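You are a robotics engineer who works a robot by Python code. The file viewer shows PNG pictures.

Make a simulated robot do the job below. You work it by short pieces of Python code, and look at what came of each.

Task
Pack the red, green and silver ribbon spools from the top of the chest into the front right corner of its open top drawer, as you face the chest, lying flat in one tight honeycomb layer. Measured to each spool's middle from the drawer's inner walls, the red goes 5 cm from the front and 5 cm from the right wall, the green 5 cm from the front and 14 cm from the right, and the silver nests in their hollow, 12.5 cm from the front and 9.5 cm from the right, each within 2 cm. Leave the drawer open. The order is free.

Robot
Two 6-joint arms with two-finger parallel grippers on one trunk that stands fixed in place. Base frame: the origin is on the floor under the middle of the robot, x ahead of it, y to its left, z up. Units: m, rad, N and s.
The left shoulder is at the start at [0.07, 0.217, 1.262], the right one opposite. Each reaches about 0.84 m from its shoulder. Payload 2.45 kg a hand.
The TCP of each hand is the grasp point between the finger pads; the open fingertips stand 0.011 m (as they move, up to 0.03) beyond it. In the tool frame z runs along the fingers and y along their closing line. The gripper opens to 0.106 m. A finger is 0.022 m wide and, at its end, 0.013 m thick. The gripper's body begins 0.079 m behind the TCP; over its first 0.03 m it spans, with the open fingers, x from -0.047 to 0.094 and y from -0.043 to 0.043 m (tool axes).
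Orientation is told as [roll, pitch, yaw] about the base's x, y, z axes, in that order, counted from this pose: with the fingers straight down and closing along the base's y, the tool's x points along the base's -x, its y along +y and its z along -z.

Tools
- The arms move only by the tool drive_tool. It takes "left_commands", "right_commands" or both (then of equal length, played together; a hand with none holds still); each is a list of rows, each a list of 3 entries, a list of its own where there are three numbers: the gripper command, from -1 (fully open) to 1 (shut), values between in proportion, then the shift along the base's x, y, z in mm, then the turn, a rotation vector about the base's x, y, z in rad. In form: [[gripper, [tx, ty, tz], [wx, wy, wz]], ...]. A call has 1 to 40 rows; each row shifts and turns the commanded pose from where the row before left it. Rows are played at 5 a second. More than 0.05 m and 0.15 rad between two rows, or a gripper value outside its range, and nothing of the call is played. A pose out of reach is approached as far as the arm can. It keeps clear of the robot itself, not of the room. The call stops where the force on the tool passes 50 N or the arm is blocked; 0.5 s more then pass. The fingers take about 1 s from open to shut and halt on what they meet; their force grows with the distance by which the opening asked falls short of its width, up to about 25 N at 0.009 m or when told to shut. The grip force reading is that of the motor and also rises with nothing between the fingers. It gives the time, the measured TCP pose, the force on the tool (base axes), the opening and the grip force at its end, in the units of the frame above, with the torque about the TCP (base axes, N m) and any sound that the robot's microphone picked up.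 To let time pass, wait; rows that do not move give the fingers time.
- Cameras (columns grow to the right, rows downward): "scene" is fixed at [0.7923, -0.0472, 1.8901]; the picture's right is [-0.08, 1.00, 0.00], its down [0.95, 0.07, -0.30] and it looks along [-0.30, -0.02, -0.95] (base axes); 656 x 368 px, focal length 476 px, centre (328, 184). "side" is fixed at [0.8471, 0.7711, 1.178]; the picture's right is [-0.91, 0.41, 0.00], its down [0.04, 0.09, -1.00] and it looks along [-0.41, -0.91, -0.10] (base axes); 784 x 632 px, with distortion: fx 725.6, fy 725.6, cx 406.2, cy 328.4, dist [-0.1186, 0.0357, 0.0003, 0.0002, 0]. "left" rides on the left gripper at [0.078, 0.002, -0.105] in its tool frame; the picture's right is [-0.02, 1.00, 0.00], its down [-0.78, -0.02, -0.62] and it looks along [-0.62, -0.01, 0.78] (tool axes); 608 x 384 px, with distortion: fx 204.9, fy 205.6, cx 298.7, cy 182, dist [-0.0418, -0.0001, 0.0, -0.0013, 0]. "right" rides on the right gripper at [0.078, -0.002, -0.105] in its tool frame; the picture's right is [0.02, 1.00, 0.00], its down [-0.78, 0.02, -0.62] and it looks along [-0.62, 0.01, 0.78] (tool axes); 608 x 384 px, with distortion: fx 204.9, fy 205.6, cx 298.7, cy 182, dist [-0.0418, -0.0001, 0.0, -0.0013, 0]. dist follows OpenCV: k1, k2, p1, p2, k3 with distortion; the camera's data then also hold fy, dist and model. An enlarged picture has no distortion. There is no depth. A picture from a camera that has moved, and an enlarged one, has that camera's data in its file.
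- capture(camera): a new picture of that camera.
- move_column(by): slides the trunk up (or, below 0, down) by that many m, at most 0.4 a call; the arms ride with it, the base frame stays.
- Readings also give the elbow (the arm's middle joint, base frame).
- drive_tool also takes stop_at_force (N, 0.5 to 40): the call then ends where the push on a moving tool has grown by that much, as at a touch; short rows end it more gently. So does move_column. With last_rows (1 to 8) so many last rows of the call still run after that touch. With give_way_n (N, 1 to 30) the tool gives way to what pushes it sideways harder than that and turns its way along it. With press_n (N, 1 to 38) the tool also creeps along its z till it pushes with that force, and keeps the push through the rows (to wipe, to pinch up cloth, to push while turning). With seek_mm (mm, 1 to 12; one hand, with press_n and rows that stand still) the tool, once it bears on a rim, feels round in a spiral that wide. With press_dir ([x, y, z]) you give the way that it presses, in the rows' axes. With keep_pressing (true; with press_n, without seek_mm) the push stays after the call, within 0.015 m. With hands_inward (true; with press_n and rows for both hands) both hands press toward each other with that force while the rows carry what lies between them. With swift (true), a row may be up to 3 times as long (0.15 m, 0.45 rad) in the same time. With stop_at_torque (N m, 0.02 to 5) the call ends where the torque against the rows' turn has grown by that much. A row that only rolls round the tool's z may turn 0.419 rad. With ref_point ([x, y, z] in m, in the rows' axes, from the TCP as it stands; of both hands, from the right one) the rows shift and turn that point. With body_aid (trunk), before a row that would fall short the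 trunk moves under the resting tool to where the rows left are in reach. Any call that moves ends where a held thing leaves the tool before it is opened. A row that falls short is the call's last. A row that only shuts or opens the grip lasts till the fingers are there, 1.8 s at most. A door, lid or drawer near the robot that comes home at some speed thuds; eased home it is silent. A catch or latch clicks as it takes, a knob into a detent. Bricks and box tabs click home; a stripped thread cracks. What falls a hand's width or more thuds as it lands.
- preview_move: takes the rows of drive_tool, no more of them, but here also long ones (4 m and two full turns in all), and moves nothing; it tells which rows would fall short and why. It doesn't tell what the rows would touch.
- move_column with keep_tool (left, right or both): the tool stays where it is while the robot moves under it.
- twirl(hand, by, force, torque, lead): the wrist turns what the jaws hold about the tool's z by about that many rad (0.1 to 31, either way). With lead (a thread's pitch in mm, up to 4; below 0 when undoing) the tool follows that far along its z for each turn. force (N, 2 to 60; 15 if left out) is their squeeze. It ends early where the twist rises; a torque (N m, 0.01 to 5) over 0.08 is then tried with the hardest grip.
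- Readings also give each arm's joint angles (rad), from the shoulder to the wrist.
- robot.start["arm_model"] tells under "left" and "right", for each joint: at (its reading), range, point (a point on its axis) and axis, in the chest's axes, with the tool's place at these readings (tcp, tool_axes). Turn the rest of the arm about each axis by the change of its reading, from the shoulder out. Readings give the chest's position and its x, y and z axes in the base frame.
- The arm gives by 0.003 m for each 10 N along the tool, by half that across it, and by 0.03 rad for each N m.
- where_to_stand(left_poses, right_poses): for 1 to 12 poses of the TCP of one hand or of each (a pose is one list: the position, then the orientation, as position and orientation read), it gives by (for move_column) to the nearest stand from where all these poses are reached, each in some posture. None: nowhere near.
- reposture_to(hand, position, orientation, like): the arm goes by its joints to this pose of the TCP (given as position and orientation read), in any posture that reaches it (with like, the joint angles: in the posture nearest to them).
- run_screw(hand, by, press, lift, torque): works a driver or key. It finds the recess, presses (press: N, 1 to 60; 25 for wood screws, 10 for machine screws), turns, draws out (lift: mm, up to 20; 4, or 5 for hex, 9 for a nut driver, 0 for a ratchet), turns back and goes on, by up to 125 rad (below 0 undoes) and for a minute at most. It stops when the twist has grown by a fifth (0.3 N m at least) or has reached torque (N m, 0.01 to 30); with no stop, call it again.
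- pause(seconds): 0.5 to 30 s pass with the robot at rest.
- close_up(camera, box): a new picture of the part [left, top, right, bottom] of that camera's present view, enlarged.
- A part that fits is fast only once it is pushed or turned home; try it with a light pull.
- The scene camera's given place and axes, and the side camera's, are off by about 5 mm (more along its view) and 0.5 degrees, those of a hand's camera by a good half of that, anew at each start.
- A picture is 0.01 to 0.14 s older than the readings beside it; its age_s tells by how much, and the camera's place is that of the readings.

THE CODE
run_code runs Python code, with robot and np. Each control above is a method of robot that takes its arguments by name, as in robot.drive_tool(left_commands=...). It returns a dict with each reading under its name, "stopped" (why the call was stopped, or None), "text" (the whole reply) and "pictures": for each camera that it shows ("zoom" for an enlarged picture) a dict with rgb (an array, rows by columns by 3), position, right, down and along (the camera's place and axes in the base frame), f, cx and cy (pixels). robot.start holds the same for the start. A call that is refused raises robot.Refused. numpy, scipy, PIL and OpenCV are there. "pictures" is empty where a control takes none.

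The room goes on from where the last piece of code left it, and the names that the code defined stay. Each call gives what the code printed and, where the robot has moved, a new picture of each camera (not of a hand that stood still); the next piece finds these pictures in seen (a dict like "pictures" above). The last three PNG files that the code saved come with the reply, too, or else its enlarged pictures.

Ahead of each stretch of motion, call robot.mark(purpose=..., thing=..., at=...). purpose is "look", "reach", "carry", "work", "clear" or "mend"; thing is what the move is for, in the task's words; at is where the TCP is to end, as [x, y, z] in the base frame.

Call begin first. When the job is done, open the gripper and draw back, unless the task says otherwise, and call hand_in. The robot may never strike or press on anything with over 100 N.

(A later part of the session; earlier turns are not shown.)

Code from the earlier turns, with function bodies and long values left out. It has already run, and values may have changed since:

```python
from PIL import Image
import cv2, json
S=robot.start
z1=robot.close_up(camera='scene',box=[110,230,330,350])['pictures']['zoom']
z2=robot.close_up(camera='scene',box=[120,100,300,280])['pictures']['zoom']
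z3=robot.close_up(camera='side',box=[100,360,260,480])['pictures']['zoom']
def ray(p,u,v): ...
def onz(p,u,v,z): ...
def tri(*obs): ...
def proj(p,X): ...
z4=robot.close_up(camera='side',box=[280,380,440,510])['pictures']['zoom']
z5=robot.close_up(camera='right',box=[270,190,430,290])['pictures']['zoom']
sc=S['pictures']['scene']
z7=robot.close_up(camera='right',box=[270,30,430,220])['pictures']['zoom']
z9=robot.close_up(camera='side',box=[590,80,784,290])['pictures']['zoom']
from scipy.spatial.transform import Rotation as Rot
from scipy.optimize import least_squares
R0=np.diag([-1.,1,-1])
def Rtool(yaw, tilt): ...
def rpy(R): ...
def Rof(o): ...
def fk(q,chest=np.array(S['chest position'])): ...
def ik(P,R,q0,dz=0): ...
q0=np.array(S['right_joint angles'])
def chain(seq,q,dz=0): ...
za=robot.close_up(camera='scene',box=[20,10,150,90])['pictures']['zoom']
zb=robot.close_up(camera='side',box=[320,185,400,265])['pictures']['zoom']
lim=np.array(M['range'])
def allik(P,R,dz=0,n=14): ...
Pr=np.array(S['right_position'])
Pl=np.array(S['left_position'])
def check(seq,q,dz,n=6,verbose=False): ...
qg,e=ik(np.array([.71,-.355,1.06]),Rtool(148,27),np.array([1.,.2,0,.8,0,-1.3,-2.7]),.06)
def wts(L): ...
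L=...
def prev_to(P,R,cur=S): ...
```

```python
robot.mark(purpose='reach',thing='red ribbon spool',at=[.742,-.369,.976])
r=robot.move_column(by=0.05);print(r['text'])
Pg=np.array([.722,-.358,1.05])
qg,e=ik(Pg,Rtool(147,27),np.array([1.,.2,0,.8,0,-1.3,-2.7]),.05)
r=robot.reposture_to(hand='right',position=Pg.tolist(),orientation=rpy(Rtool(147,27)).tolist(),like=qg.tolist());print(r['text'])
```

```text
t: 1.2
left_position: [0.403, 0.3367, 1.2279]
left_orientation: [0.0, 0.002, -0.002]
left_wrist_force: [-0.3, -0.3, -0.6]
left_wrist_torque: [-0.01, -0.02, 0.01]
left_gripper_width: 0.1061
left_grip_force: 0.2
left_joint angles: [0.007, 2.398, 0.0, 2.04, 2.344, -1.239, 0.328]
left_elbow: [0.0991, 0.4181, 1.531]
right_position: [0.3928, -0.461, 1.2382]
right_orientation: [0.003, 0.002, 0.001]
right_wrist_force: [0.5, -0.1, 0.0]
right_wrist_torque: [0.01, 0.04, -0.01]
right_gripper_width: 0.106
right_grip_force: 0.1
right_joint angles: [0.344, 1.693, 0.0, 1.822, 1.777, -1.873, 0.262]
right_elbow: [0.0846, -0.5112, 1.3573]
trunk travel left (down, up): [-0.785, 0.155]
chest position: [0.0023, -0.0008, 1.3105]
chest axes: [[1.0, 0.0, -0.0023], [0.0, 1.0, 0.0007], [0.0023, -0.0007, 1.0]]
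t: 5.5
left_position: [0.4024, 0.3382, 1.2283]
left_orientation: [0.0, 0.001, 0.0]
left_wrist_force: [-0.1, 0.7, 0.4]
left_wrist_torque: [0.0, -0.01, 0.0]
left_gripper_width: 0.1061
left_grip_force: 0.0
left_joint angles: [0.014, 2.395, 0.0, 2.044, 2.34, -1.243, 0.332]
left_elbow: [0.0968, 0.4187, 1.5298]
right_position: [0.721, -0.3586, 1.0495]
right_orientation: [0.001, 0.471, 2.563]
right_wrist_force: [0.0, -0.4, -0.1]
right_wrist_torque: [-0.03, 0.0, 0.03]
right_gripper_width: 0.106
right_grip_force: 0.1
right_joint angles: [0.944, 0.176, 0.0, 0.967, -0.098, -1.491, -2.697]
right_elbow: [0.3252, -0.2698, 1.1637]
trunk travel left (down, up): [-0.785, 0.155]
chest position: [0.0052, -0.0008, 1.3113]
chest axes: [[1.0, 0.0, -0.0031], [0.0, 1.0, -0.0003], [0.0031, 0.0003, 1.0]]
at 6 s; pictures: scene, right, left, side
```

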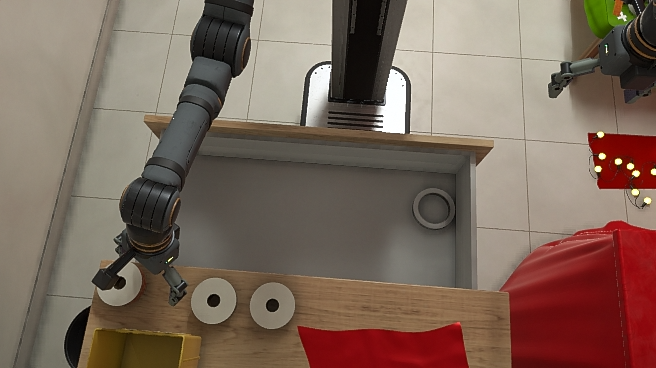

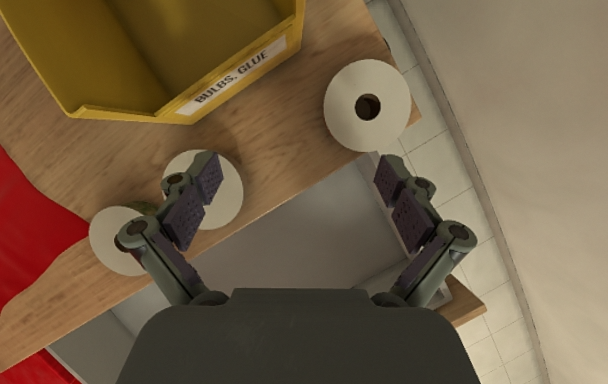

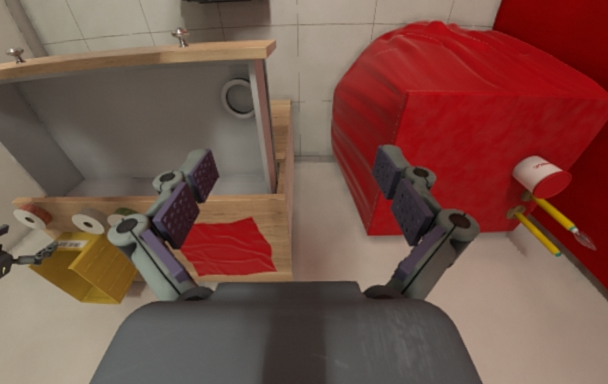

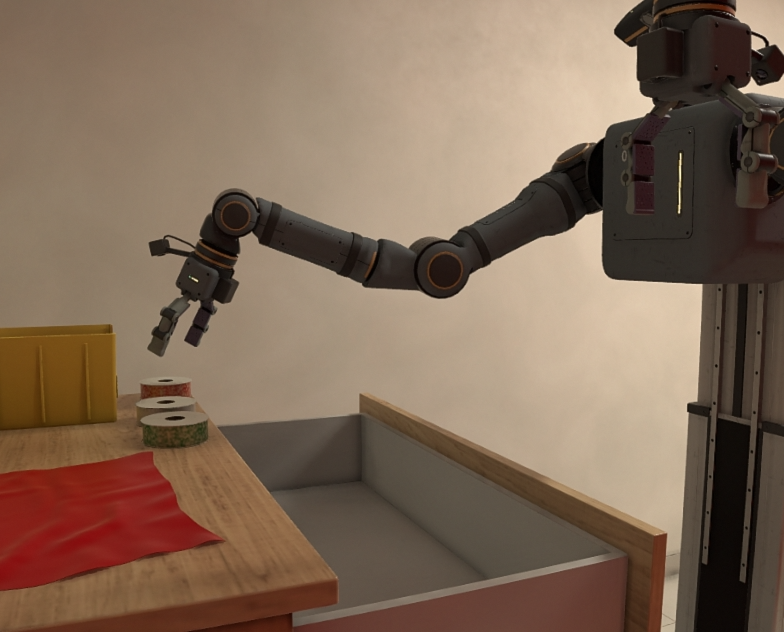

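```python
A=dict(seen);rA=r
y1=robot.close_up(camera='right',box=[300,45,440,170])['pictures']['zoom']
y2=robot.close_up(camera='side',box=[100,300,270,455])['pictures']['zoom']
y3=robot.close_up(camera='scene',box=[80,230,310,350])['pictures']['zoom']
print(onz(A['right'],368,107,.978))
```

```text
[ 0.7317 -0.4416  0.978 ]
at 6 s; pictures: 046_zoom.png, 047_zoom.png, 048_zoom.png
```

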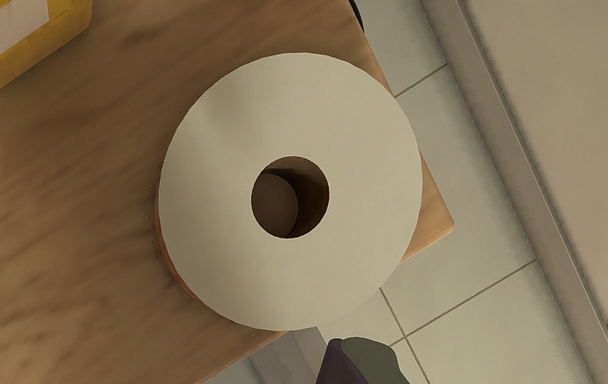

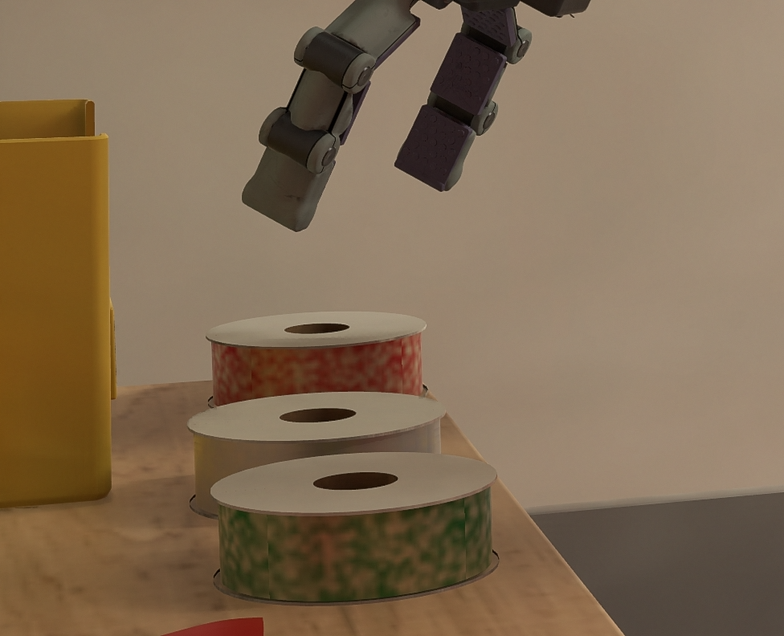

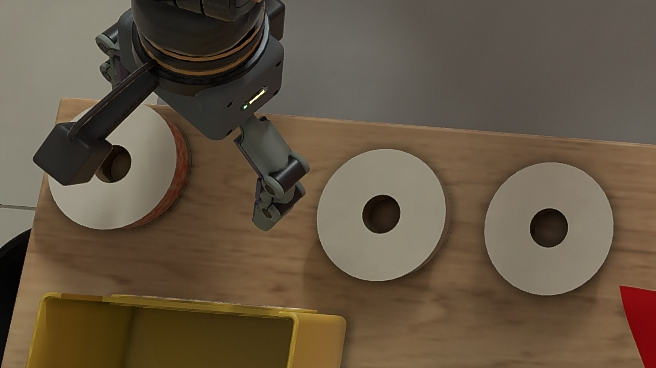

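```python
y4=robot.close_up(camera='right',box=[150,140,251,204])['pictures']['zoom']
y5=robot.close_up(camera='right',box=[350,145,451,209])['pictures']['zoom']
y6=robot.close_up(camera='right',box=[340,235,500,336])['pictures']['zoom']
print(tri((y1,290.3,197),(y2,317,328.3)))
```

```text
(array([ 0.7294, -0.4412,  0.9784]), [0.0024, 0.0024])
at 6 s; pictures: 049_zoom.png, 050_zoom.png, 051_zoom.png
```

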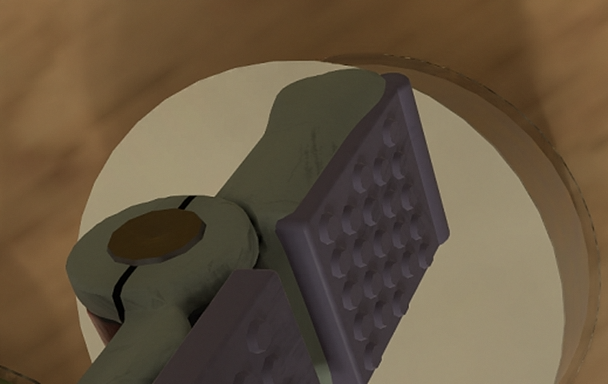

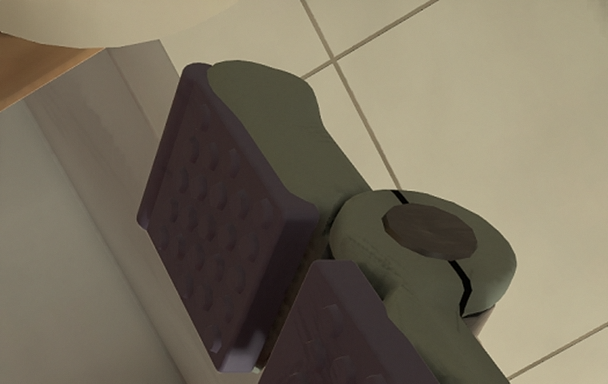

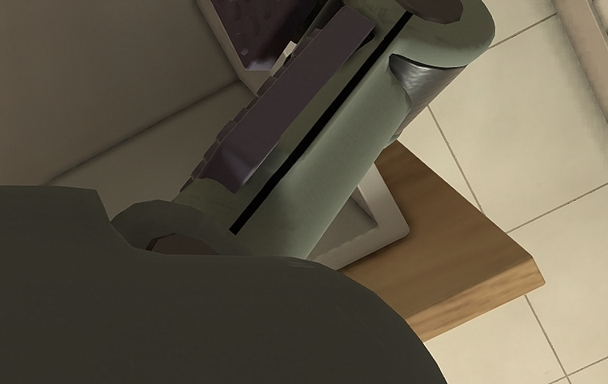

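```python
def corr(p,x):
    B=np.stack([p['right'],p['down'],p['along']],1)
    B2=B@Rot.from_rotvec(x[3:6]).as_matrix()
    q=dict(p);q['position']=np.array(p['position'])+B@x[:3];q['right'],q['down'],q['along']=B2.T
    return q
def tp(r,v,h='right'): return np.array(r[h+'_position'])+Rof(r[h+'_orientation'])@np.array(v)
# camera ids 0 scene,1 side,2 right
OB={'red0':[(0,z1,135,201),(1,z3,294,165.5),(2,z5,231,184)],
'silver':[(0,z1,309,215),(1,z3,330,229),(2,z5,389,186)],
'green':[(0,z1,484,230),(1,z3,374,305.5)],
'red':[(2,y1,290.3,197),(1,y2,317,328.3),(0,y3,112.5,164)],
'topcorner':[(2,y1,456,228),(0,y3,61,98),(1,z3,439,173)],
'floorc':[(0,z2,271.5,109),(1,z4,401,488)],
'rimc':[(0,z2,238,68),(1,z4,401,168),(2,y6,378,225)],
'panel_in':[(0,z2,192,44),(1,z4,393,66),(2,y6,533,257),(2,z7,170,91)],
'panel_out':[(0,z2,195,30),(1,z4,432,62),(2,y6,546,283),(2,z7,170,67)]}
KN=[(1,zb,246,568,tp(S,[-.011,-.053,.011])),(1,zb,333,568,tp(S,[.011,-.053,.011])),
(1,z9,217,582,tp(S,[-.011,-.053,.011],'left')),(1,z9,277,581,tp(S,[.011,-.053,.011],'left')),
(1,y2,394,167,tp(rA,[.011,.053,.011])),(1,y2,444,192,tp(rA,[-.011,.053,.011])),
(0,za,246,271,tp(S,[-.011,-.053,.011])),
(2,y4,408,74,tp(rA,[.011,-.053,.011])),(2,y4,451,237,tp(rA,[-.011,-.053,.011])),
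(2,y5,185,63,tp(rA,[.011,.053,.011])),(2,y5,135,221,tp(rA,[-.011,.053,.011]))]
def bundle():
    names=list(OB)
    X0=np.concatenate([tri(*[o[1:] for o in OB[n]])[0] for n in names])
    sig=np.array([[.004,.004,.008,.007,.007,.007]]*2+[[.002,.002,.004,.004,.004,.004]])
    def res(x):
        C=x[:18].reshape(3,6);X=x[18:].reshape(-1,3);out=[(C/sig).ravel()]
        def e(c,p,u,v,P,s):
            o,d=ray(corr(p,C[c]),u,v);w=P-o;return (w-d*(w@d))/s
        for n,P in zip(names,X):
            for c,p,u,v in OB[n]: out.append(e(c,p,u,v,P,.0008))
        for c,p,u,v,P in KN: out.append(e(c,p,u,v,P,.0012))
        return np.concatenate(out)
    s=least_squares(res,np.r_[np.zeros(18),X0],x_scale=.001)
    cov=np.sqrt(np.diag(np.linalg.inv(s.jac.T@s.jac)))
    C=s.x[:18].reshape(3,6);X=dict(zip(names,s.x[18:].reshape(-1,3)))
    print(C,'rms',np.sqrt(np.mean(s.fun**2)),np.abs(s.fun).max())
    for i,n in enumerate(names): print(n,X[n],cov[18+3*i:21+3*i])
    return C,X
C,X=bundle()
yc=corr(y1,C[2]);zt=X['red'][2]
print([np.linalg.norm(onz(yc,*q,zt)-X['red']).round(4) for q in [(159,205),(422,180),(303,52),(280,331)]])
# spool height from side camera: near rim top/bottom of green
zc3=corr(z3,C[1]);g=X['green']
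for uv in [(205,316),(541,296),(208,419),(543,397)]:
    o,d=ray(zc3,*uv);print(o+d*((g-o)@d))
```

```text
[[ 0.0024 -0.0008  0.003  -0.0028  0.001   0.0007]
 [-0.0031 -0.0017 -0.001  -0.0012 -0.0017 -0.003 ]
 [ 0.0002 -0.0005 -0.0006 -0.0004 -0.0016  0.0029]] rms 0.24323752106004695 0.7670341373017503
red0 [ 0.7502 -0.3702  0.9779] [0.0008 0.0008 0.001 ]
silver [ 0.7504 -0.2605  0.9779] [0.0008 0.0009 0.001 ]
green [ 0.7508 -0.1507  0.9779] [0.001  0.0013 0.0012]
red [ 0.7321 -0.4421  0.9776] [0.0006 0.001  0.0012]
topcorner [ 0.6888 -0.4993  0.9485] [0.0007 0.0011 0.0012]
floorc [ 0.3905 -0.4418  0.7687] [0.001  0.0015 0.0014]
rimc [ 0.3895 -0.4435  0.8916] [0.0009 0.001  0.0011]
panel_in [ 0.3773 -0.4857  0.9226] [0.0008 0.0009 0.001 ]
panel_out [ 0.3606 -0.4857  0.9226] [0.0008 0.0009 0.001 ]
[np.float64(0.0415), np.float64(0.0418), np.float64(0.0416), np.float64(0.0421)]
[ 0.7923 -0.1535  0.9784]
[ 0.7087 -0.1443  0.978 ]
[ 0.7928 -0.1471  0.9527]
[ 0.7098 -0.1379  0.9521]
at 6 s; pictures: none, as the robot has not moved
```

```python
from scipy.interpolate import PchipInterpolator
def state(r):
    o=r['right_orientation'];yaw=np.degrees(o[2]);yaw=yaw+360 if yaw<-90 else yaw
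    return np.r_[r['right_position'],yaw,np.degrees(o[1])]
def plan(r,wps,g,v=.035,w=.13,ramp=3):
    W=np.array([state(r)]+[np.array(a,float) for a in wps])
    cost=lambda D:np.sqrt((np.linalg.norm(D[:,:3],axis=1)/v)**2+0)*0+np.maximum(np.linalg.norm(D[:,:3],axis=1)/v,np.radians(np.linalg.norm(D[:,3:],axis=1))/w)
    s=np.r_[0,np.cumsum(cost(np.diff(W,axis=0))+1e-6)]
    f=PchipInterpolator(s,W);ss=np.linspace(0,s[-1],600)
    a=np.r_[0,np.cumsum(cost(np.diff(f(ss),axis=0)))]
    n=1
    while True:
        k=np.arange(n);sp=np.minimum(1,np.minimum(k+1,n-k)/ramp)
        if sp.sum()>=a[-1]: break
        n+=1
    Q=f(np.interp(np.cumsum(sp)/sp.sum()*a[-1],a,ss))
    P=np.array(r['right_position']);R=Rof(r['right_orientation']);rows=[]
    for i,q in enumerate(Q):
        Rn=Rtool(q[3],q[4])
        rows.append([float(g(q) if callable(g) else g),((q[:3]-P)*1000).tolist(),Rot.from_matrix(Rn@R.T).as_rotvec().tolist()]);P=q[:3];R=Rn
    return rows,Q
def show(r):
    print('stopped',r['stopped'],'t',r['t'])
    print('\n'.join(l for l in r['text'].split('\n') if not l.startswith(('left','chest axes','trunk','t:'))))
def go(wps,g,v=.035,w=.13,ramp=3,**kw):
    global r
    rows,Q=plan(r,wps,g,v,w,ramp)
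    t=robot.preview_move(right_commands=rows)['text'];print(len(rows),t)
    assert 'every row' in t
    r=robot.drive_tool(right_commands=rows,**kw);show(r)
def G(wd): return 1-2*wd/.106
def fwd(yaw): return -np.array([np.cos(np.radians(yaw)),np.sin(np.radians(yaw))])
pk=X['red'][:2]-.006*fwd(142)
robot.mark(purpose='reach',thing='red ribbon spool',at=[*pk.tolist(),.978])
go([[pk[0],pk[1]+.012,1.025,143,28],[*pk,1.003,142,28],[*pk,.978,142,28]],-1,v=.025)
```

```text
7 every row is in reach
stopped None t 7.9
right_position: [0.7294, -0.4383, 0.9786]
right_orientation: [0.002, 0.489, 2.481]
right_wrist_force: [0.5, 0.5, 0.8]
right_wrist_torque: [0.01, 0.01, 0.0]
right_gripper_width: 0.106
right_grip_force: 0.1
right_joint angles: [1.037, 0.272, 0.0, 0.55, -0.077, -1.157, -2.672]
right_elbow: [0.3323, -0.2992, 1.1923]
right joints allow a turn about the tool's z of: [5.585, -0.349]
chest position: [0.0053, -0.001, 1.3113]
at 8 s; pictures: scene, right, side
```

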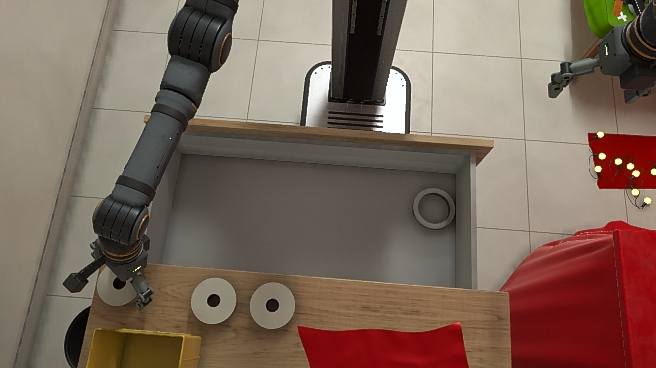

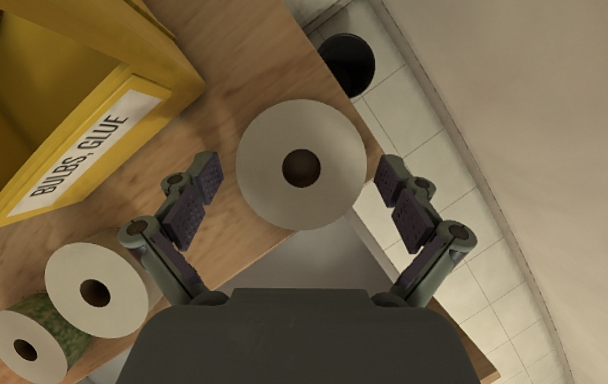

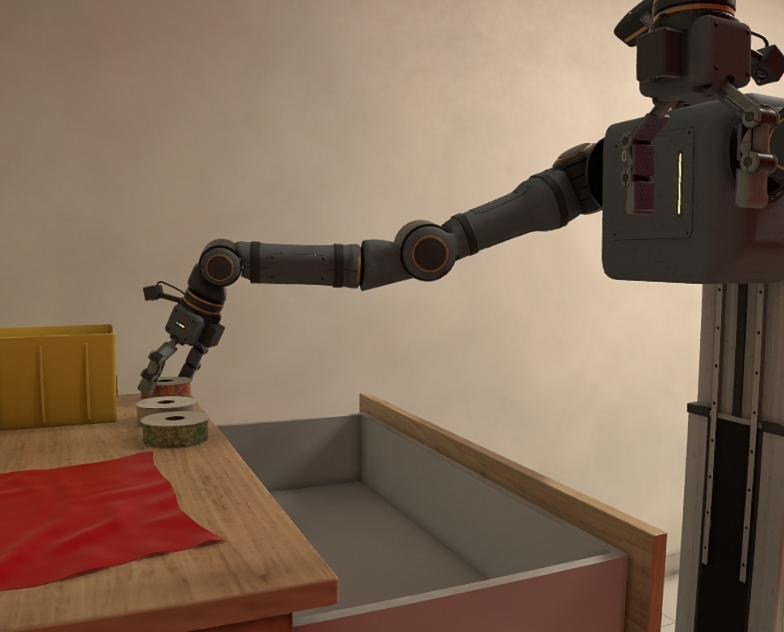

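```python
B=dict(seen);rB=r
print(onz(corr(B['right'],C[2]),301,168,.9778),onz(corr(B['right'],C[2]),95,293,.9778),onz(corr(B['right'],C[2]),25,350,.9778))
r=robot.drive_tool(right_commands=[[G(.076),[0,0,0],[0,0,0]]]);show(r)
w1=robot.close_up(camera='side',box=[110,320,240,425])['pictures']['zoom']
w2=robot.close_up(camera='right',box=[170,85,430,250])['pictures']['zoom']
```

```text
[ 0.7328 -0.4433  0.9778] [ 0.7509 -0.2635  0.9778] [ 0.7512 -0.155   0.9778]
stopped None t 8.9
right_position: [0.7277, -0.4381, 0.9788]
right_orientation: [0.004, 0.489, 2.481]
right_wrist_force: [-0.1, -0.6, 0.5]
right_mean force: [0.16, 0.01, 0.22]
right_wrist_torque: [-0.04, 0.0, -0.05]
right_gripper_width: 0.083
right_grip_force: 15.4
right_joint angles: [1.033, 0.274, 0.0, 0.559, -0.077, -1.164, -2.672]
right_elbow: [0.3284, -0.2979, 1.19]
right joints allow a turn about the tool's z of: [5.585, -0.349]
chest position: [0.0052, -0.001, 1.3113]
at 9 s; pictures: scene, right, side, 056_zoom.png, 057_zoom.png
```

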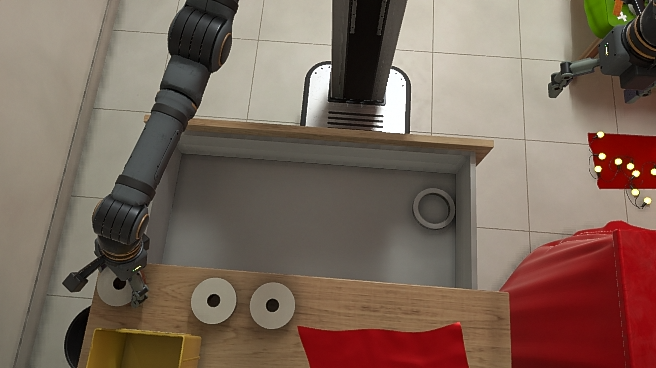

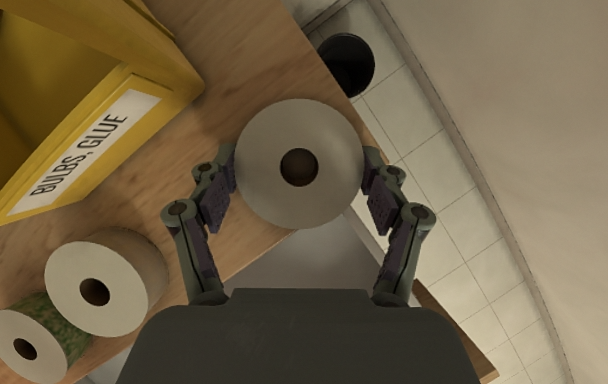

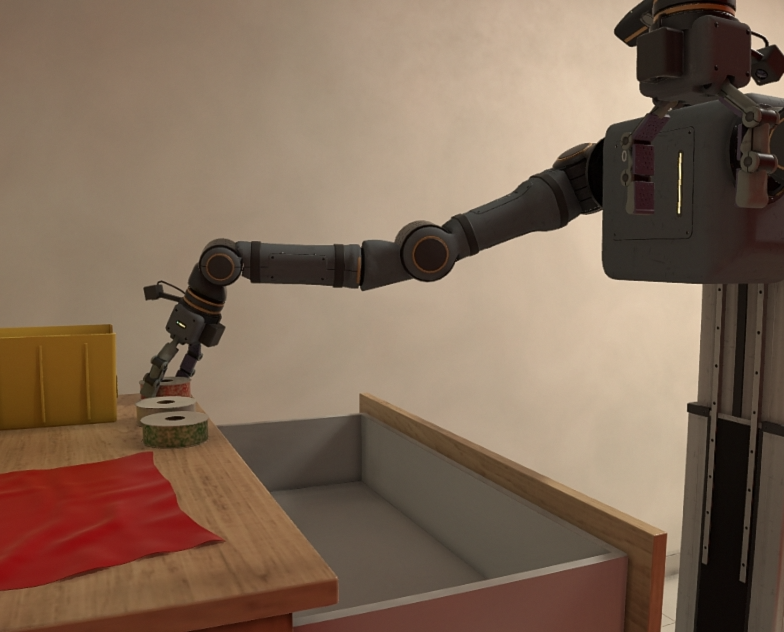

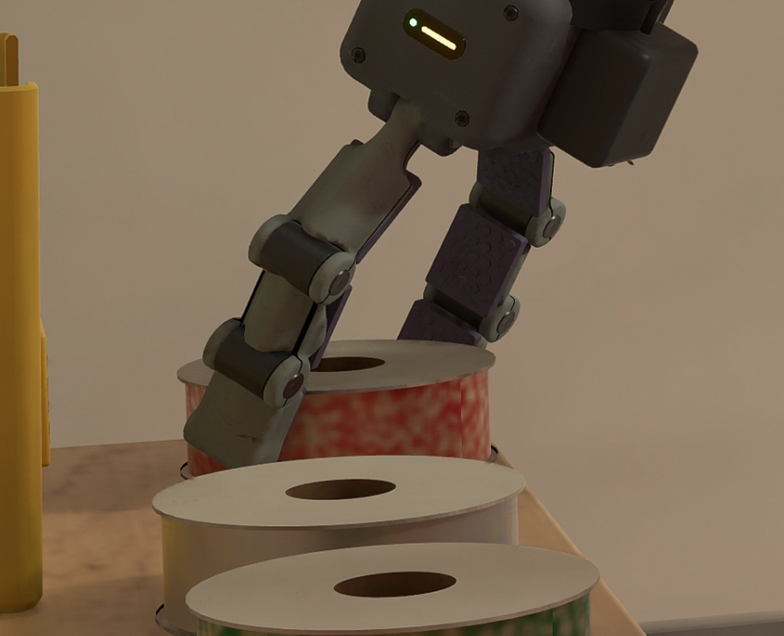

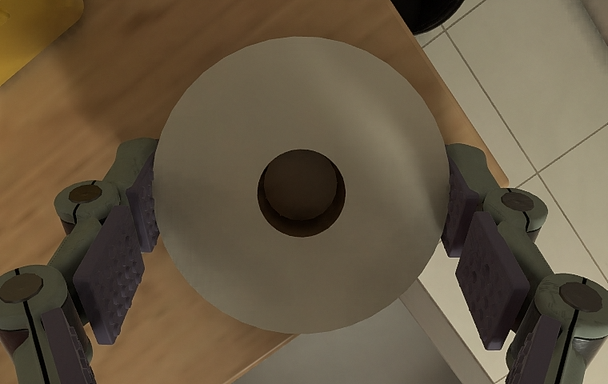

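```python
rG=r
def boxpts(x,y,z,n=4): return np.array(np.meshgrid(np.linspace(*x,n),np.linspace(*y,n),np.linspace(*z,n))).reshape(3,-1).T
def handpts(wd):
    ext=np.interp(wd,[.083,.097,.106],[.022,.016,.011]);h=wd/2;L=[]
    for s in (-1,1):
        L+= [boxpts((-.011,.011),(s*h,s*(h+.013)),(ext-.028,ext)),boxpts((-.0125,.0125),(s*(h+.002),s*(h+.017)),(ext-.072,ext-.025))]
    L+=[boxpts((-.03,.03),(-.04,.04),(-.14,-.079)),boxpts((-.05,-.03),(-.022,.022),(-.13,-.085)),boxpts((.065,.102),(-.015,.015),(-.132,-.093))]
    a=np.linspace(0,2*np.pi,16,endpoint=False)
    for z in (-.15,-.18,-.21,-.25): L.append(np.stack([.042*np.cos(a),.042*np.sin(a),z+0*a],1))
    return np.concatenate(L)
ENV={'chest':([.688,-.5,.0],[1.2,.3,.951]),'rwall':([.377,-.4555,.75],[.7,-.443,.892]),'fwall':([.377,-.4555,.75],[.39,.26,.892]),'panel':([.359,-.486,.73],[.377,.29,.923]),'floor':([.377,-.45,.7],[.7,.26,.769]),'bin':([.812,-.425,.95],[1.05,-.272,1.09])}
SP={'silver':np.array([.7505,-.262,.978]),'green':np.array([.751,-.152,.978])}
def clear(Q,wd,held,r0=None):
    q=np.array((r0 or r)['right_joint angles']);dz=r['chest position'][2]-S['chest position'][2]
    a=np.linspace(0,2*np.pi,36,endpoint=False)
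    for w in Q:
        R=Rtool(w[3],w[4]);P=w[:3]+handpts(wd(w) if callable(wd) else wd)@R.T
        if held:
            c=w[:2]+.006*fwd(w[3]);P=np.r_[P,np.stack([c[0]+.0425*np.cos(a),c[1]+.0425*np.sin(a),w[2]-.028+0*a],1)]
        q,e=ik(w[:3],R,q,dz);pts=fk(q,np.array(r['chest position']))[2]
        F=pts[3]+np.linspace(0,1,12)[:,None]*(pts[5]-pts[3])
        d={}
        for n,(lo,hi) in ENV.items():
            f=lambda P:np.linalg.norm(np.maximum(0,np.maximum(np.array(lo)-P,P-np.array(hi))),axis=1).min()
            d[n]=min(f(P),f(F)-.042)
        for n,c in SP.items():
            d[n]=np.hypot(np.maximum(0,np.linalg.norm(P[:,:2]-c[:2],axis=1)-.0425),np.maximum(0,P[:,2]-c[2])).min()
        m=np.delete(np.minimum(q-lim[:,0],lim[:,1]-q),2).min()
        print(w.round(3),'jm',round(m,2),[(k,int(v*1000)) for k,v in sorted(d.items(),key=lambda t:t[1])[:3]])
wp=[[.722,-.433,1.002,142,28],[.63,-.375,1.0,128,28],[.545,-.345,.895,85,28],[.468,-.365,.818,45,28]]
rows,Q=plan(r,wp,G(.076));clear(Q,.083,True)
print(robot.preview_move(right_commands=rows)['text'])
```

```text
[  0.726  -0.437   0.99  142.124  28.009] jm 0.33 [('chest', 11), ('bin', 36), ('rwall', 70)]
[  0.714  -0.427   1.002 141.397  28.   ] jm 0.35 [('chest', 22), ('bin', 48), ('silver', 72)]
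[  0.685  -0.407   1.002 137.822  28.   ] jm 0.44 [('chest', 22), ('silver', 61), ('bin', 75)]
[  0.656  -0.389   1.001 133.24   28.   ] jm 0.45 [('chest', 21), ('silver', 59), ('rwall', 81)]
[  0.626  -0.373   0.999 126.831  28.   ] jm 0.35 [('chest', 26), ('silver', 67), ('rwall', 82)]
[  0.605  -0.364   0.988 119.392  28.   ] jm 0.3 [('chest', 34), ('rwall', 75), ('silver', 75)]
[  0.59   -0.357   0.97  111.953  28.   ] jm 0.28 [('chest', 39), ('rwall', 62), ('silver', 83)]
[  0.578  -0.352   0.948 104.513  28.   ] jm 0.28 [('chest', 51), ('rwall', 51), ('silver', 89)]
[ 0.566 -0.348  0.926 97.074 28.   ] jm 0.27 [('rwall', 47), ('chest', 62), ('silver', 95)]
[ 0.554 -0.345  0.906 89.635 28.   ] jm 0.26 [('rwall', 49), ('chest', 75), ('silver', 104)]
[ 0.54  -0.345  0.889 82.196 28.   ] jm 0.25 [('rwall', 49), ('chest', 85), ('fwall', 90)]
[ 0.525 -0.346  0.874 74.757 28.   ] jm 0.23 [('rwall', 48), ('fwall', 76), ('floor', 76)]
[ 0.511 -0.349  0.859 67.317 28.   ] jm 0.21 [('rwall', 46), ('floor', 61), ('fwall', 62)]
[ 0.496 -0.352  0.844 59.878 28.   ] jm 0.2 [('rwall', 42), ('floor', 47), ('fwall', 49)]
[ 0.482 -0.358  0.831 52.439 28.   ] jm 0.19 [('floor', 33), ('rwall', 36), ('fwall', 36)]
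[ 0.473 -0.362  0.822 47.48  28.   ] jm 0.18 [('floor', 25), ('rwall', 28), ('fwall', 29)]
[ 0.468 -0.365  0.818 45.    28.   ] jm 0.18 [('floor', 20), ('fwall', 25), ('rwall', 25)]
every row is in reach
at 9 s; pictures: scene, side
```

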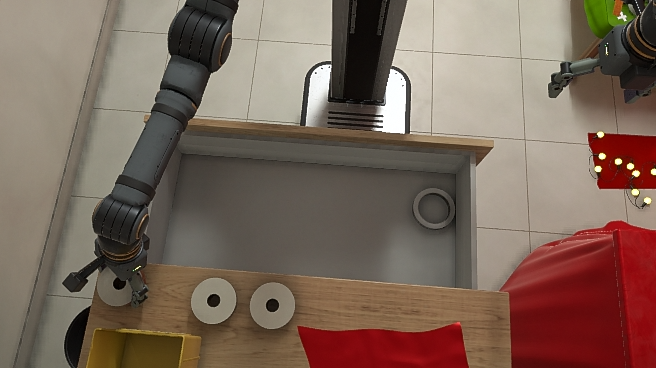

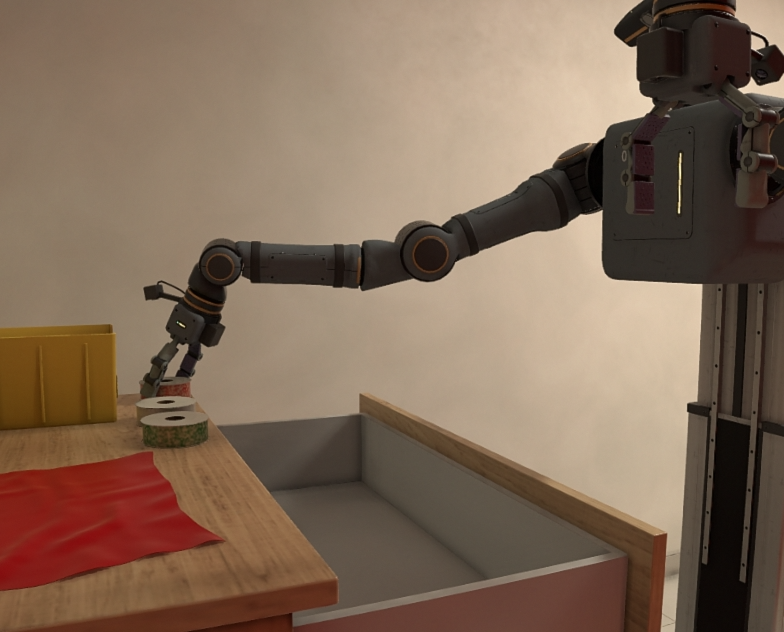

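```python
robot.mark(purpose='carry',thing='red ribbon spool',at=[.447,-.386,.797])
go(wp,G(.076))
```

```text
17 every row is in reach
stopped None t 13.7
right_position: [0.4692, -0.3654, 0.8178]
right_orientation: [-0.005, 0.494, 0.79]
right_wrist_force: [-1.0, 0.3, -1.0]
right_wrist_torque: [-0.01, 0.0, 0.0]
right_gripper_width: 0.083
right_grip_force: 15.3
right_joint angles: [0.428, 0.159, 0.0, 1.086, -0.241, -1.829, -0.904]
right_elbow: [0.2202, -0.2667, 1.0585]
right joints allow a turn about the tool's z of: [3.84, -2.094]
chest position: [0.0024, 0.0003, 1.3114]
at 14 s; pictures: scene, right, side
```

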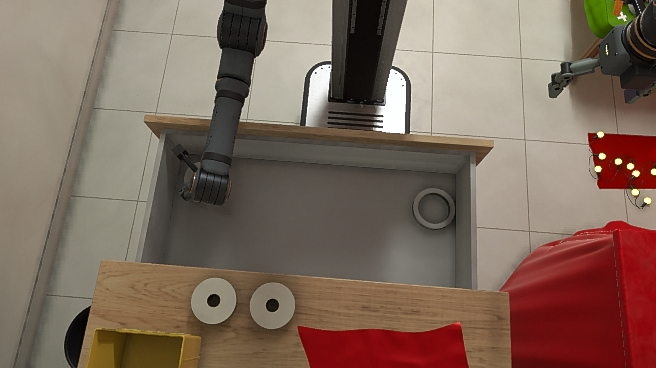

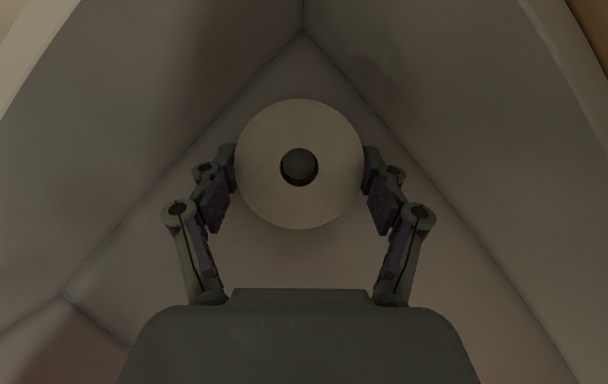

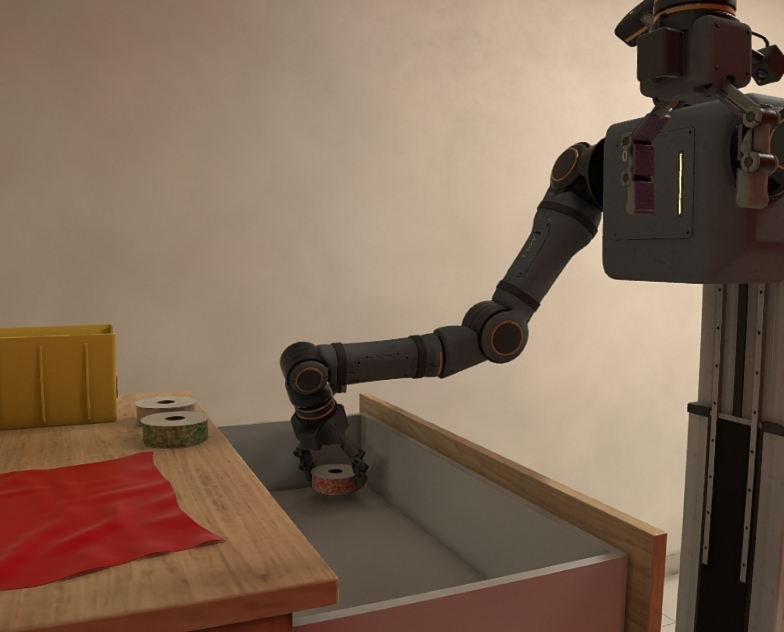

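```python
D=dict(seen);rD=r
hc=corr(D['right'],C[2])
for uv in [(303,30),(64,293),(200,138),(440,190),(540,325)]: print(uv,onz(hc,*uv,.769))
print('spool',onz(hc,299.5,167,r['right_position'][2]-.001))
print(tri((hc,303,30),(corr(z4,C[1]),401,488)))
w3=robot.close_up(camera='side',box=[275,400,405,505])['pictures']['zoom']
im=cv2.resize(np.clip(D['right']['rgb'].astype(float)*2.3,0,255).astype(np.uint8),None,fx=2,fy=2,interpolation=cv2.INTER_CUBIC)
for u,v in proj(hc,np.array(r['right_position'])+handpts(.083)[:256]@Rof(r['right_orientation']).T): cv2.circle(im,(int(2*u),int(2*v)),1,(255,0,0),-1)
Image.fromarray(im).save('a.png');Image.fromarray(np.clip(w3['rgb']*1.8,0,255).astype(np.uint8)).save('b.png')
```

```text
(303, 30) [ 0.3902 -0.442   0.769 ]
(64, 293) [ 0.7406 -0.4415  0.769 ]
(200, 138) [ 0.5126 -0.4419  0.769 ]
(440, 190) [ 0.3893 -0.2604  0.769 ]
(540, 325) [ 0.3917 -0.0412  0.769 ]
spool [ 0.4649 -0.3686  0.8168]
(array([ 0.3903, -0.4422,  0.7686]), [0.0003, 0.0003])
at 14 s; pictures: a.png, b.png
```

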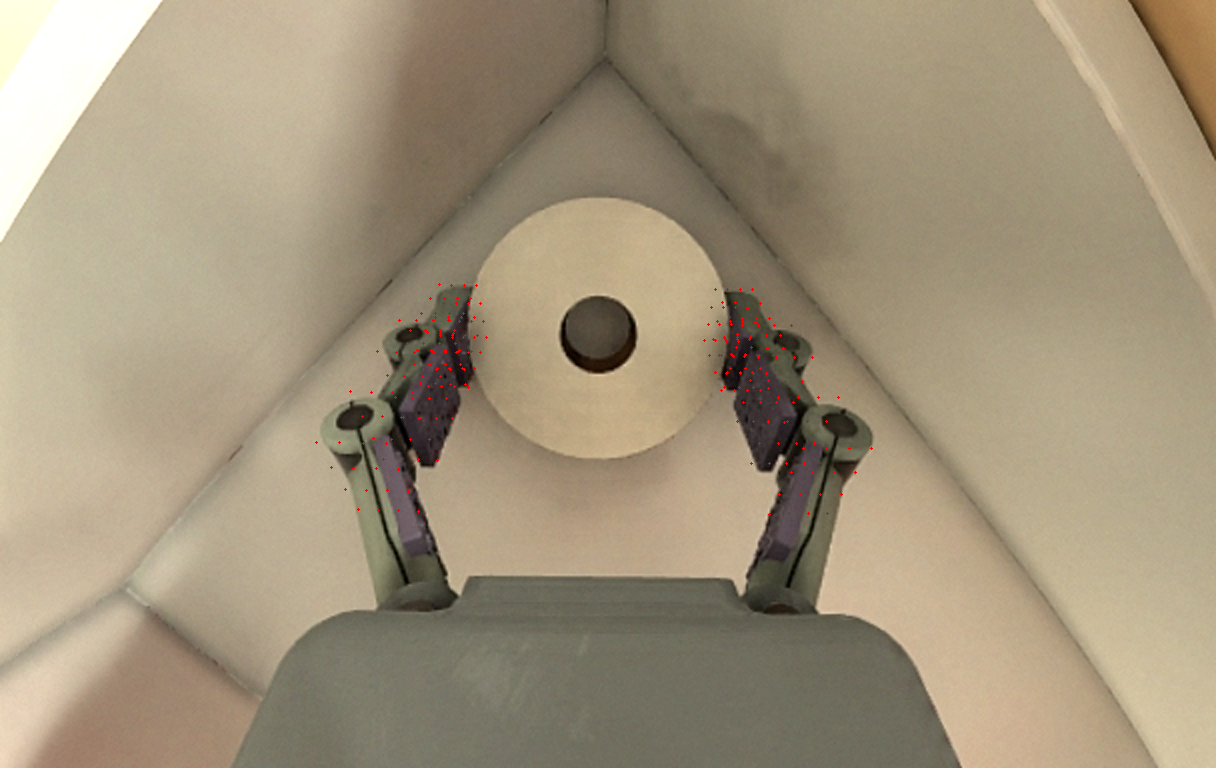

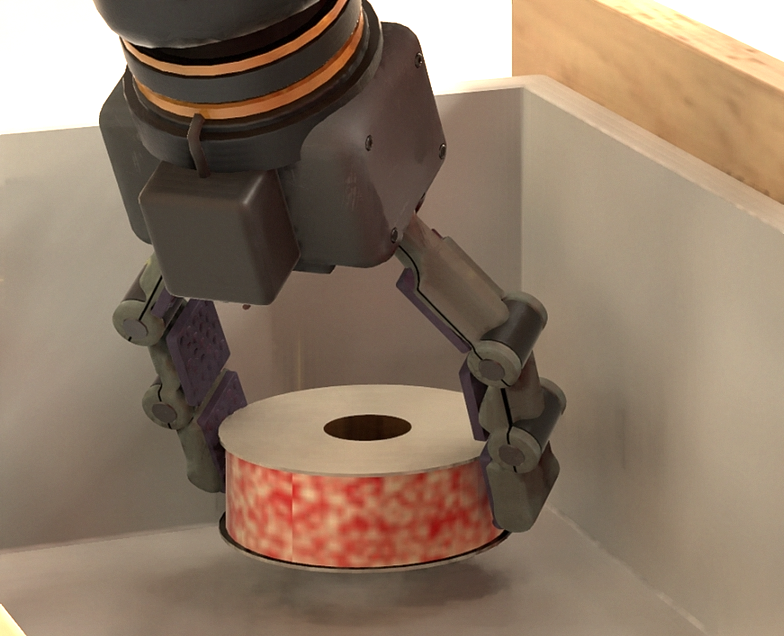

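```python
CN=np.array([.3902,-.4421])
pl=CN+[.052,.052]+[.0042,.0036]
go([[pl[0]+.001,pl[1]+.001,.803,45,28],[*pl,.7955,45,28]],G(.076),v=.008,ramp=2,stop_at_force=3)
w3=robot.close_up(camera='side',box=[285,410,415,515])['pictures']['zoom']
Image.fromarray(np.clip(w3['rgb']*1.8,0,255).astype(np.uint8)).save('b.png')
```

```text
7 every row is in reach
stopped stopped in row 7 (right hand): the force on the tool changed by as much as was asked; the commanded pose now lies on the row's line, as far along as the tool got t 16.3
right_position: [0.4457, -0.3859, 0.7981]
right_orientation: [-0.001, 0.483, 0.781]
right_wrist_force: [1.3, -0.1, -0.6]
right_wrist_torque: [0.0, 0.05, -0.01]
right_gripper_width: 0.083
right_grip_force: 15.6
right_joint angles: [0.353, 0.213, 0.0, 1.122, -0.175, -1.789, -0.901]
right_elbow: [0.1978, -0.279, 1.0486]
right joints allow a turn about the tool's z of: [3.84, -2.094]
chest position: [0.0023, 0.0001, 1.3114]
stopped in row 7 (right hand): the force on the tool changed by as much as was asked; the commanded pose now lies on the row's line, as far along as the tool got
at 16 s; pictures: scene, right, side, b.png
```

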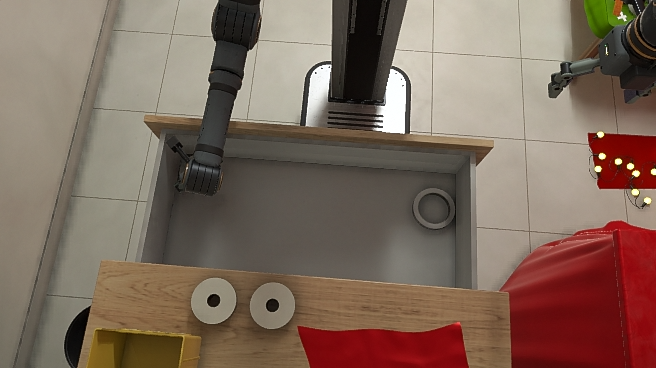

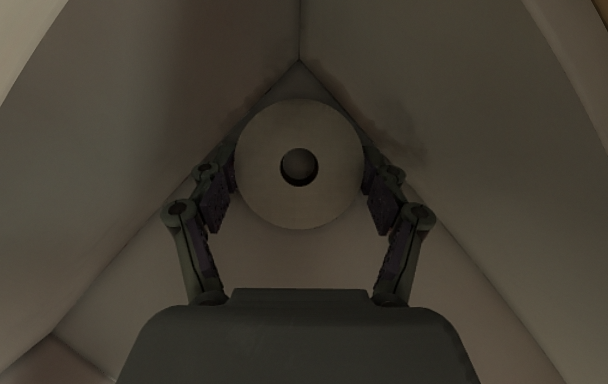

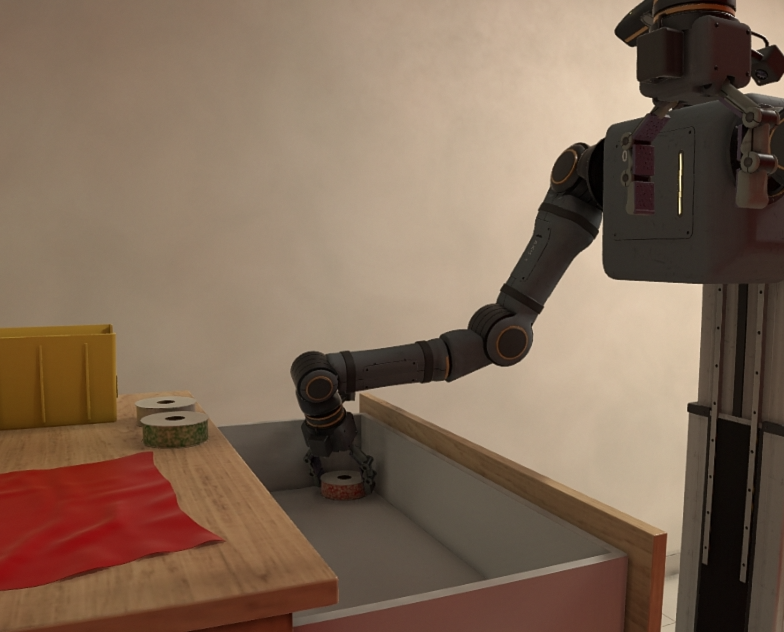

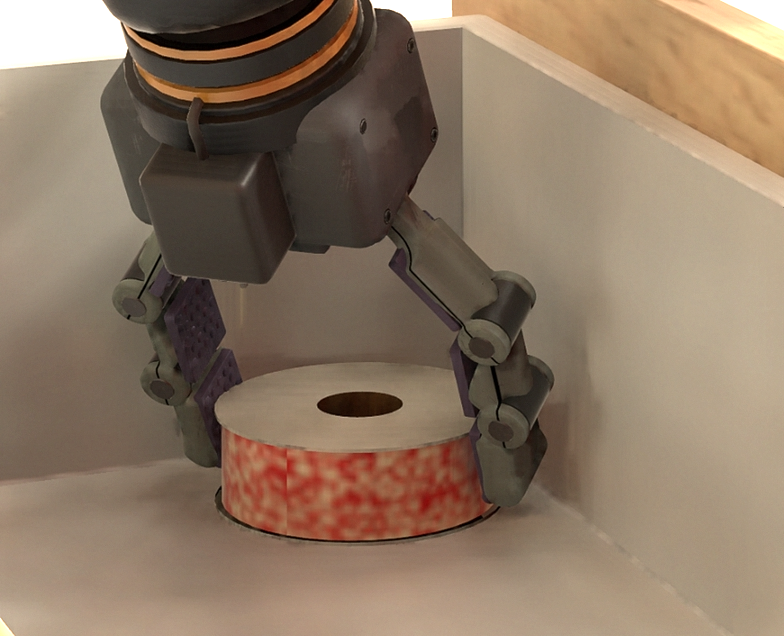

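```python
SP['red']=onz(corr(seen['right'],C[2]),299.5,167,.7965);print('red',SP['red'],SP['red'][:2]-CN)
robot.mark(purpose='clear',thing='red ribbon spool',at=[.475,-.357,.83])
r=robot.drive_tool(right_commands=[[G(.091),[0,0,0],[0,0,0]]]);show(r)
pk=SP['green'][:2]-.006*fwd(154)
wp=[[.468,-.3635,.822,45,28],[.55,-.28,.915,90,28],[.64,-.20,1.012,134,28],[pk[0]-.004,pk[1],1.015,154,28]]
wdf=lambda q:.091 if q[2]<.835 else .102
rows,Q=plan(r,wp,lambda q:G(wdf(q)));clear(Q,wdf,False)
print();clear([np.array([*pk,z,154,28]) for z in (1.0,.99,.978)],.102,False,rG)
```

```text
red [ 0.441  -0.3894  0.7965] [0.0508 0.0527]
stopped None t 17.1
right_position: [0.4456, -0.3857, 0.7984]
right_orientation: [-0.001, 0.483, 0.781]
right_wrist_force: [-0.7, -0.4, -0.7]
right_mean force: [-0.07, 0.02, -0.07]
right_wrist_torque: [0.01, 0.01, 0.01]
right_gripper_width: 0.0909
right_grip_force: 0.1
right_joint angles: [0.353, 0.213, 0.0, 1.122, -0.175, -1.789, -0.901]
right_elbow: [0.2015, -0.2796, 1.0485]
right joints allow a turn about the tool's z of: [3.84, -2.094]
chest position: [0.0022, 0.0002, 1.3114]
[ 0.452 -0.379  0.805 44.773 27.791] jm 0.21 [('red', 2), ('fwall', 7), ('rwall', 9)]
[ 0.465 -0.366  0.819 44.948 27.99 ] jm 0.18 [('red', 10), ('fwall', 21), ('rwall', 22)]
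[ 0.485 -0.347  0.84  47.795 28.   ] jm 0.14 [('fwall', 36), ('rwall', 41), ('red', 43)]
[ 0.5   -0.33   0.858 55.063 28.   ] jm 0.13 [('fwall', 48), ('panel', 61), ('rwall', 63)]
[ 0.511 -0.319  0.871 62.456 28.   ] jm 0.14 [('fwall', 57), ('panel', 70), ('red', 78)]
[ 0.521 -0.309  0.882 69.85  28.   ] jm 0.16 [('fwall', 65), ('panel', 78), ('chest', 89)]
[ 0.53  -0.299  0.893 77.243 28.   ] jm 0.18 [('fwall', 74), ('chest', 82), ('panel', 85)]
[ 0.541 -0.289  0.905 84.636 28.   ] jm 0.2 [('chest', 75), ('fwall', 85), ('panel', 95)]
[ 0.554 -0.276  0.919 92.029 28.   ] jm 0.23 [('chest', 66), ('silver', 86), ('fwall', 100)]
[ 0.567 -0.263  0.938 99.422 28.   ] jm 0.24 [('chest', 53), ('silver', 73), ('green', 95)]
[  0.58   -0.251   0.958 106.816  28.   ] jm 0.23 [('chest', 42), ('silver', 63), ('green', 83)]
[  0.593  -0.238   0.978 114.209  28.   ] jm 0.21 [('chest', 36), ('silver', 56), ('green', 69)]
[  0.608  -0.225   0.996 121.602  28.   ] jm 0.19 [('chest', 39), ('green', 54), ('silver', 56)]
[  0.625  -0.21    1.008 128.995  28.   ] jm 0.17 [('green', 37), ('chest', 43), ('silver', 64)]
[  0.648  -0.195   1.013 136.388  28.   ] jm 0.17 [('green', 25), ('chest', 44), ('silver', 71)]
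[  0.678  -0.178   1.014 143.247  28.   ] jm 0.18 [('green', 19), ('chest', 46), ('silver', 60)]
[  0.71   -0.164   1.015 148.921  28.   ] jm 0.19 [('green', 19), ('silver', 40), ('chest', 46)]
[  0.731  -0.154   1.015 152.35   28.   ] jm 0.2 [('green', 20), ('silver', 33), ('chest', 47)]
[  0.742  -0.149   1.015 154.     28.   ] jm 0.2 [('green', 21), ('silver', 31), ('chest', 47)]

[  0.746  -0.149   1.    154.     28.   ] jm 0.21 [('green', 10), ('silver', 17), ('chest', 32)]
[  0.746  -0.149   0.99  154.     28.   ] jm 0.21 [('green', 8), ('silver', 10), ('chest', 22)]
[  0.746  -0.149   0.978 154.     28.   ] jm 0.21 [('green', 8), ('silver', 9), ('chest', 10)]
at 17 s; pictures: scene, right, side
```

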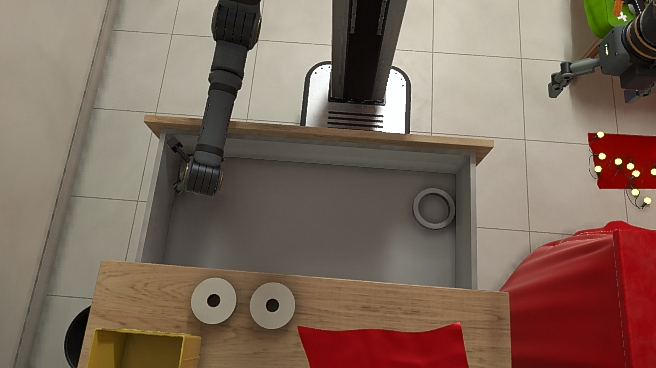

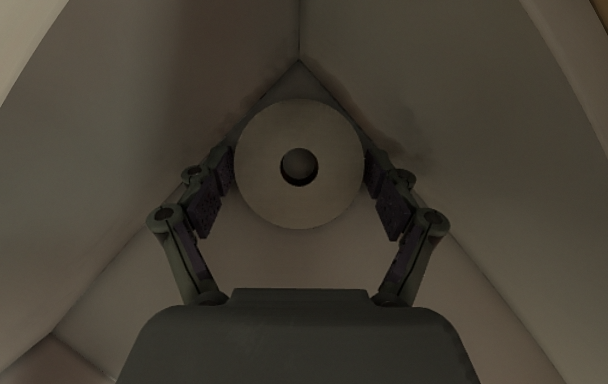

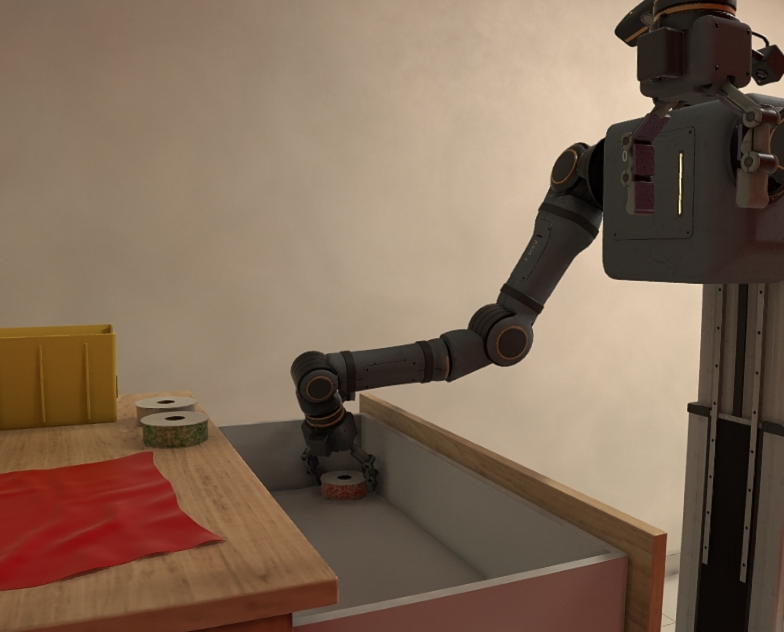

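```python
wp=[[.468,-.3635,.822,45,28],[.55,-.28,.915,90,28],[.64,-.20,1.018,134,28],[pk[0]-.004,pk[1],1.02,154,28]]
wdf=lambda q:.091 if q[2]<.85 else .102
robot.mark(purpose='reach',thing='green ribbon spool',at=[*pk.tolist(),.978])
go(wp,lambda q:G(wdf(q)))
```

```text
19 every row is in reach
stopped None t 21.5
right_position: [0.7439, -0.1485, 1.0207]
right_orientation: [0.005, 0.487, 2.688]
right_wrist_force: [-1.2, 0.1, 0.5]
right_wrist_torque: [0.0, -0.02, 0.05]
right_gripper_width: 0.1021
right_grip_force: 0.0
right_joint angles: [0.995, -0.206, 0.0, 0.768, -0.393, -1.37, -2.534]
right_elbow: [0.3289, -0.1548, 1.1771]
right joints allow a turn about the tool's z of: [5.411, -0.349]
chest position: [0.0046, 0.002, 1.3111]
at 22 s; pictures: scene, right, side
```

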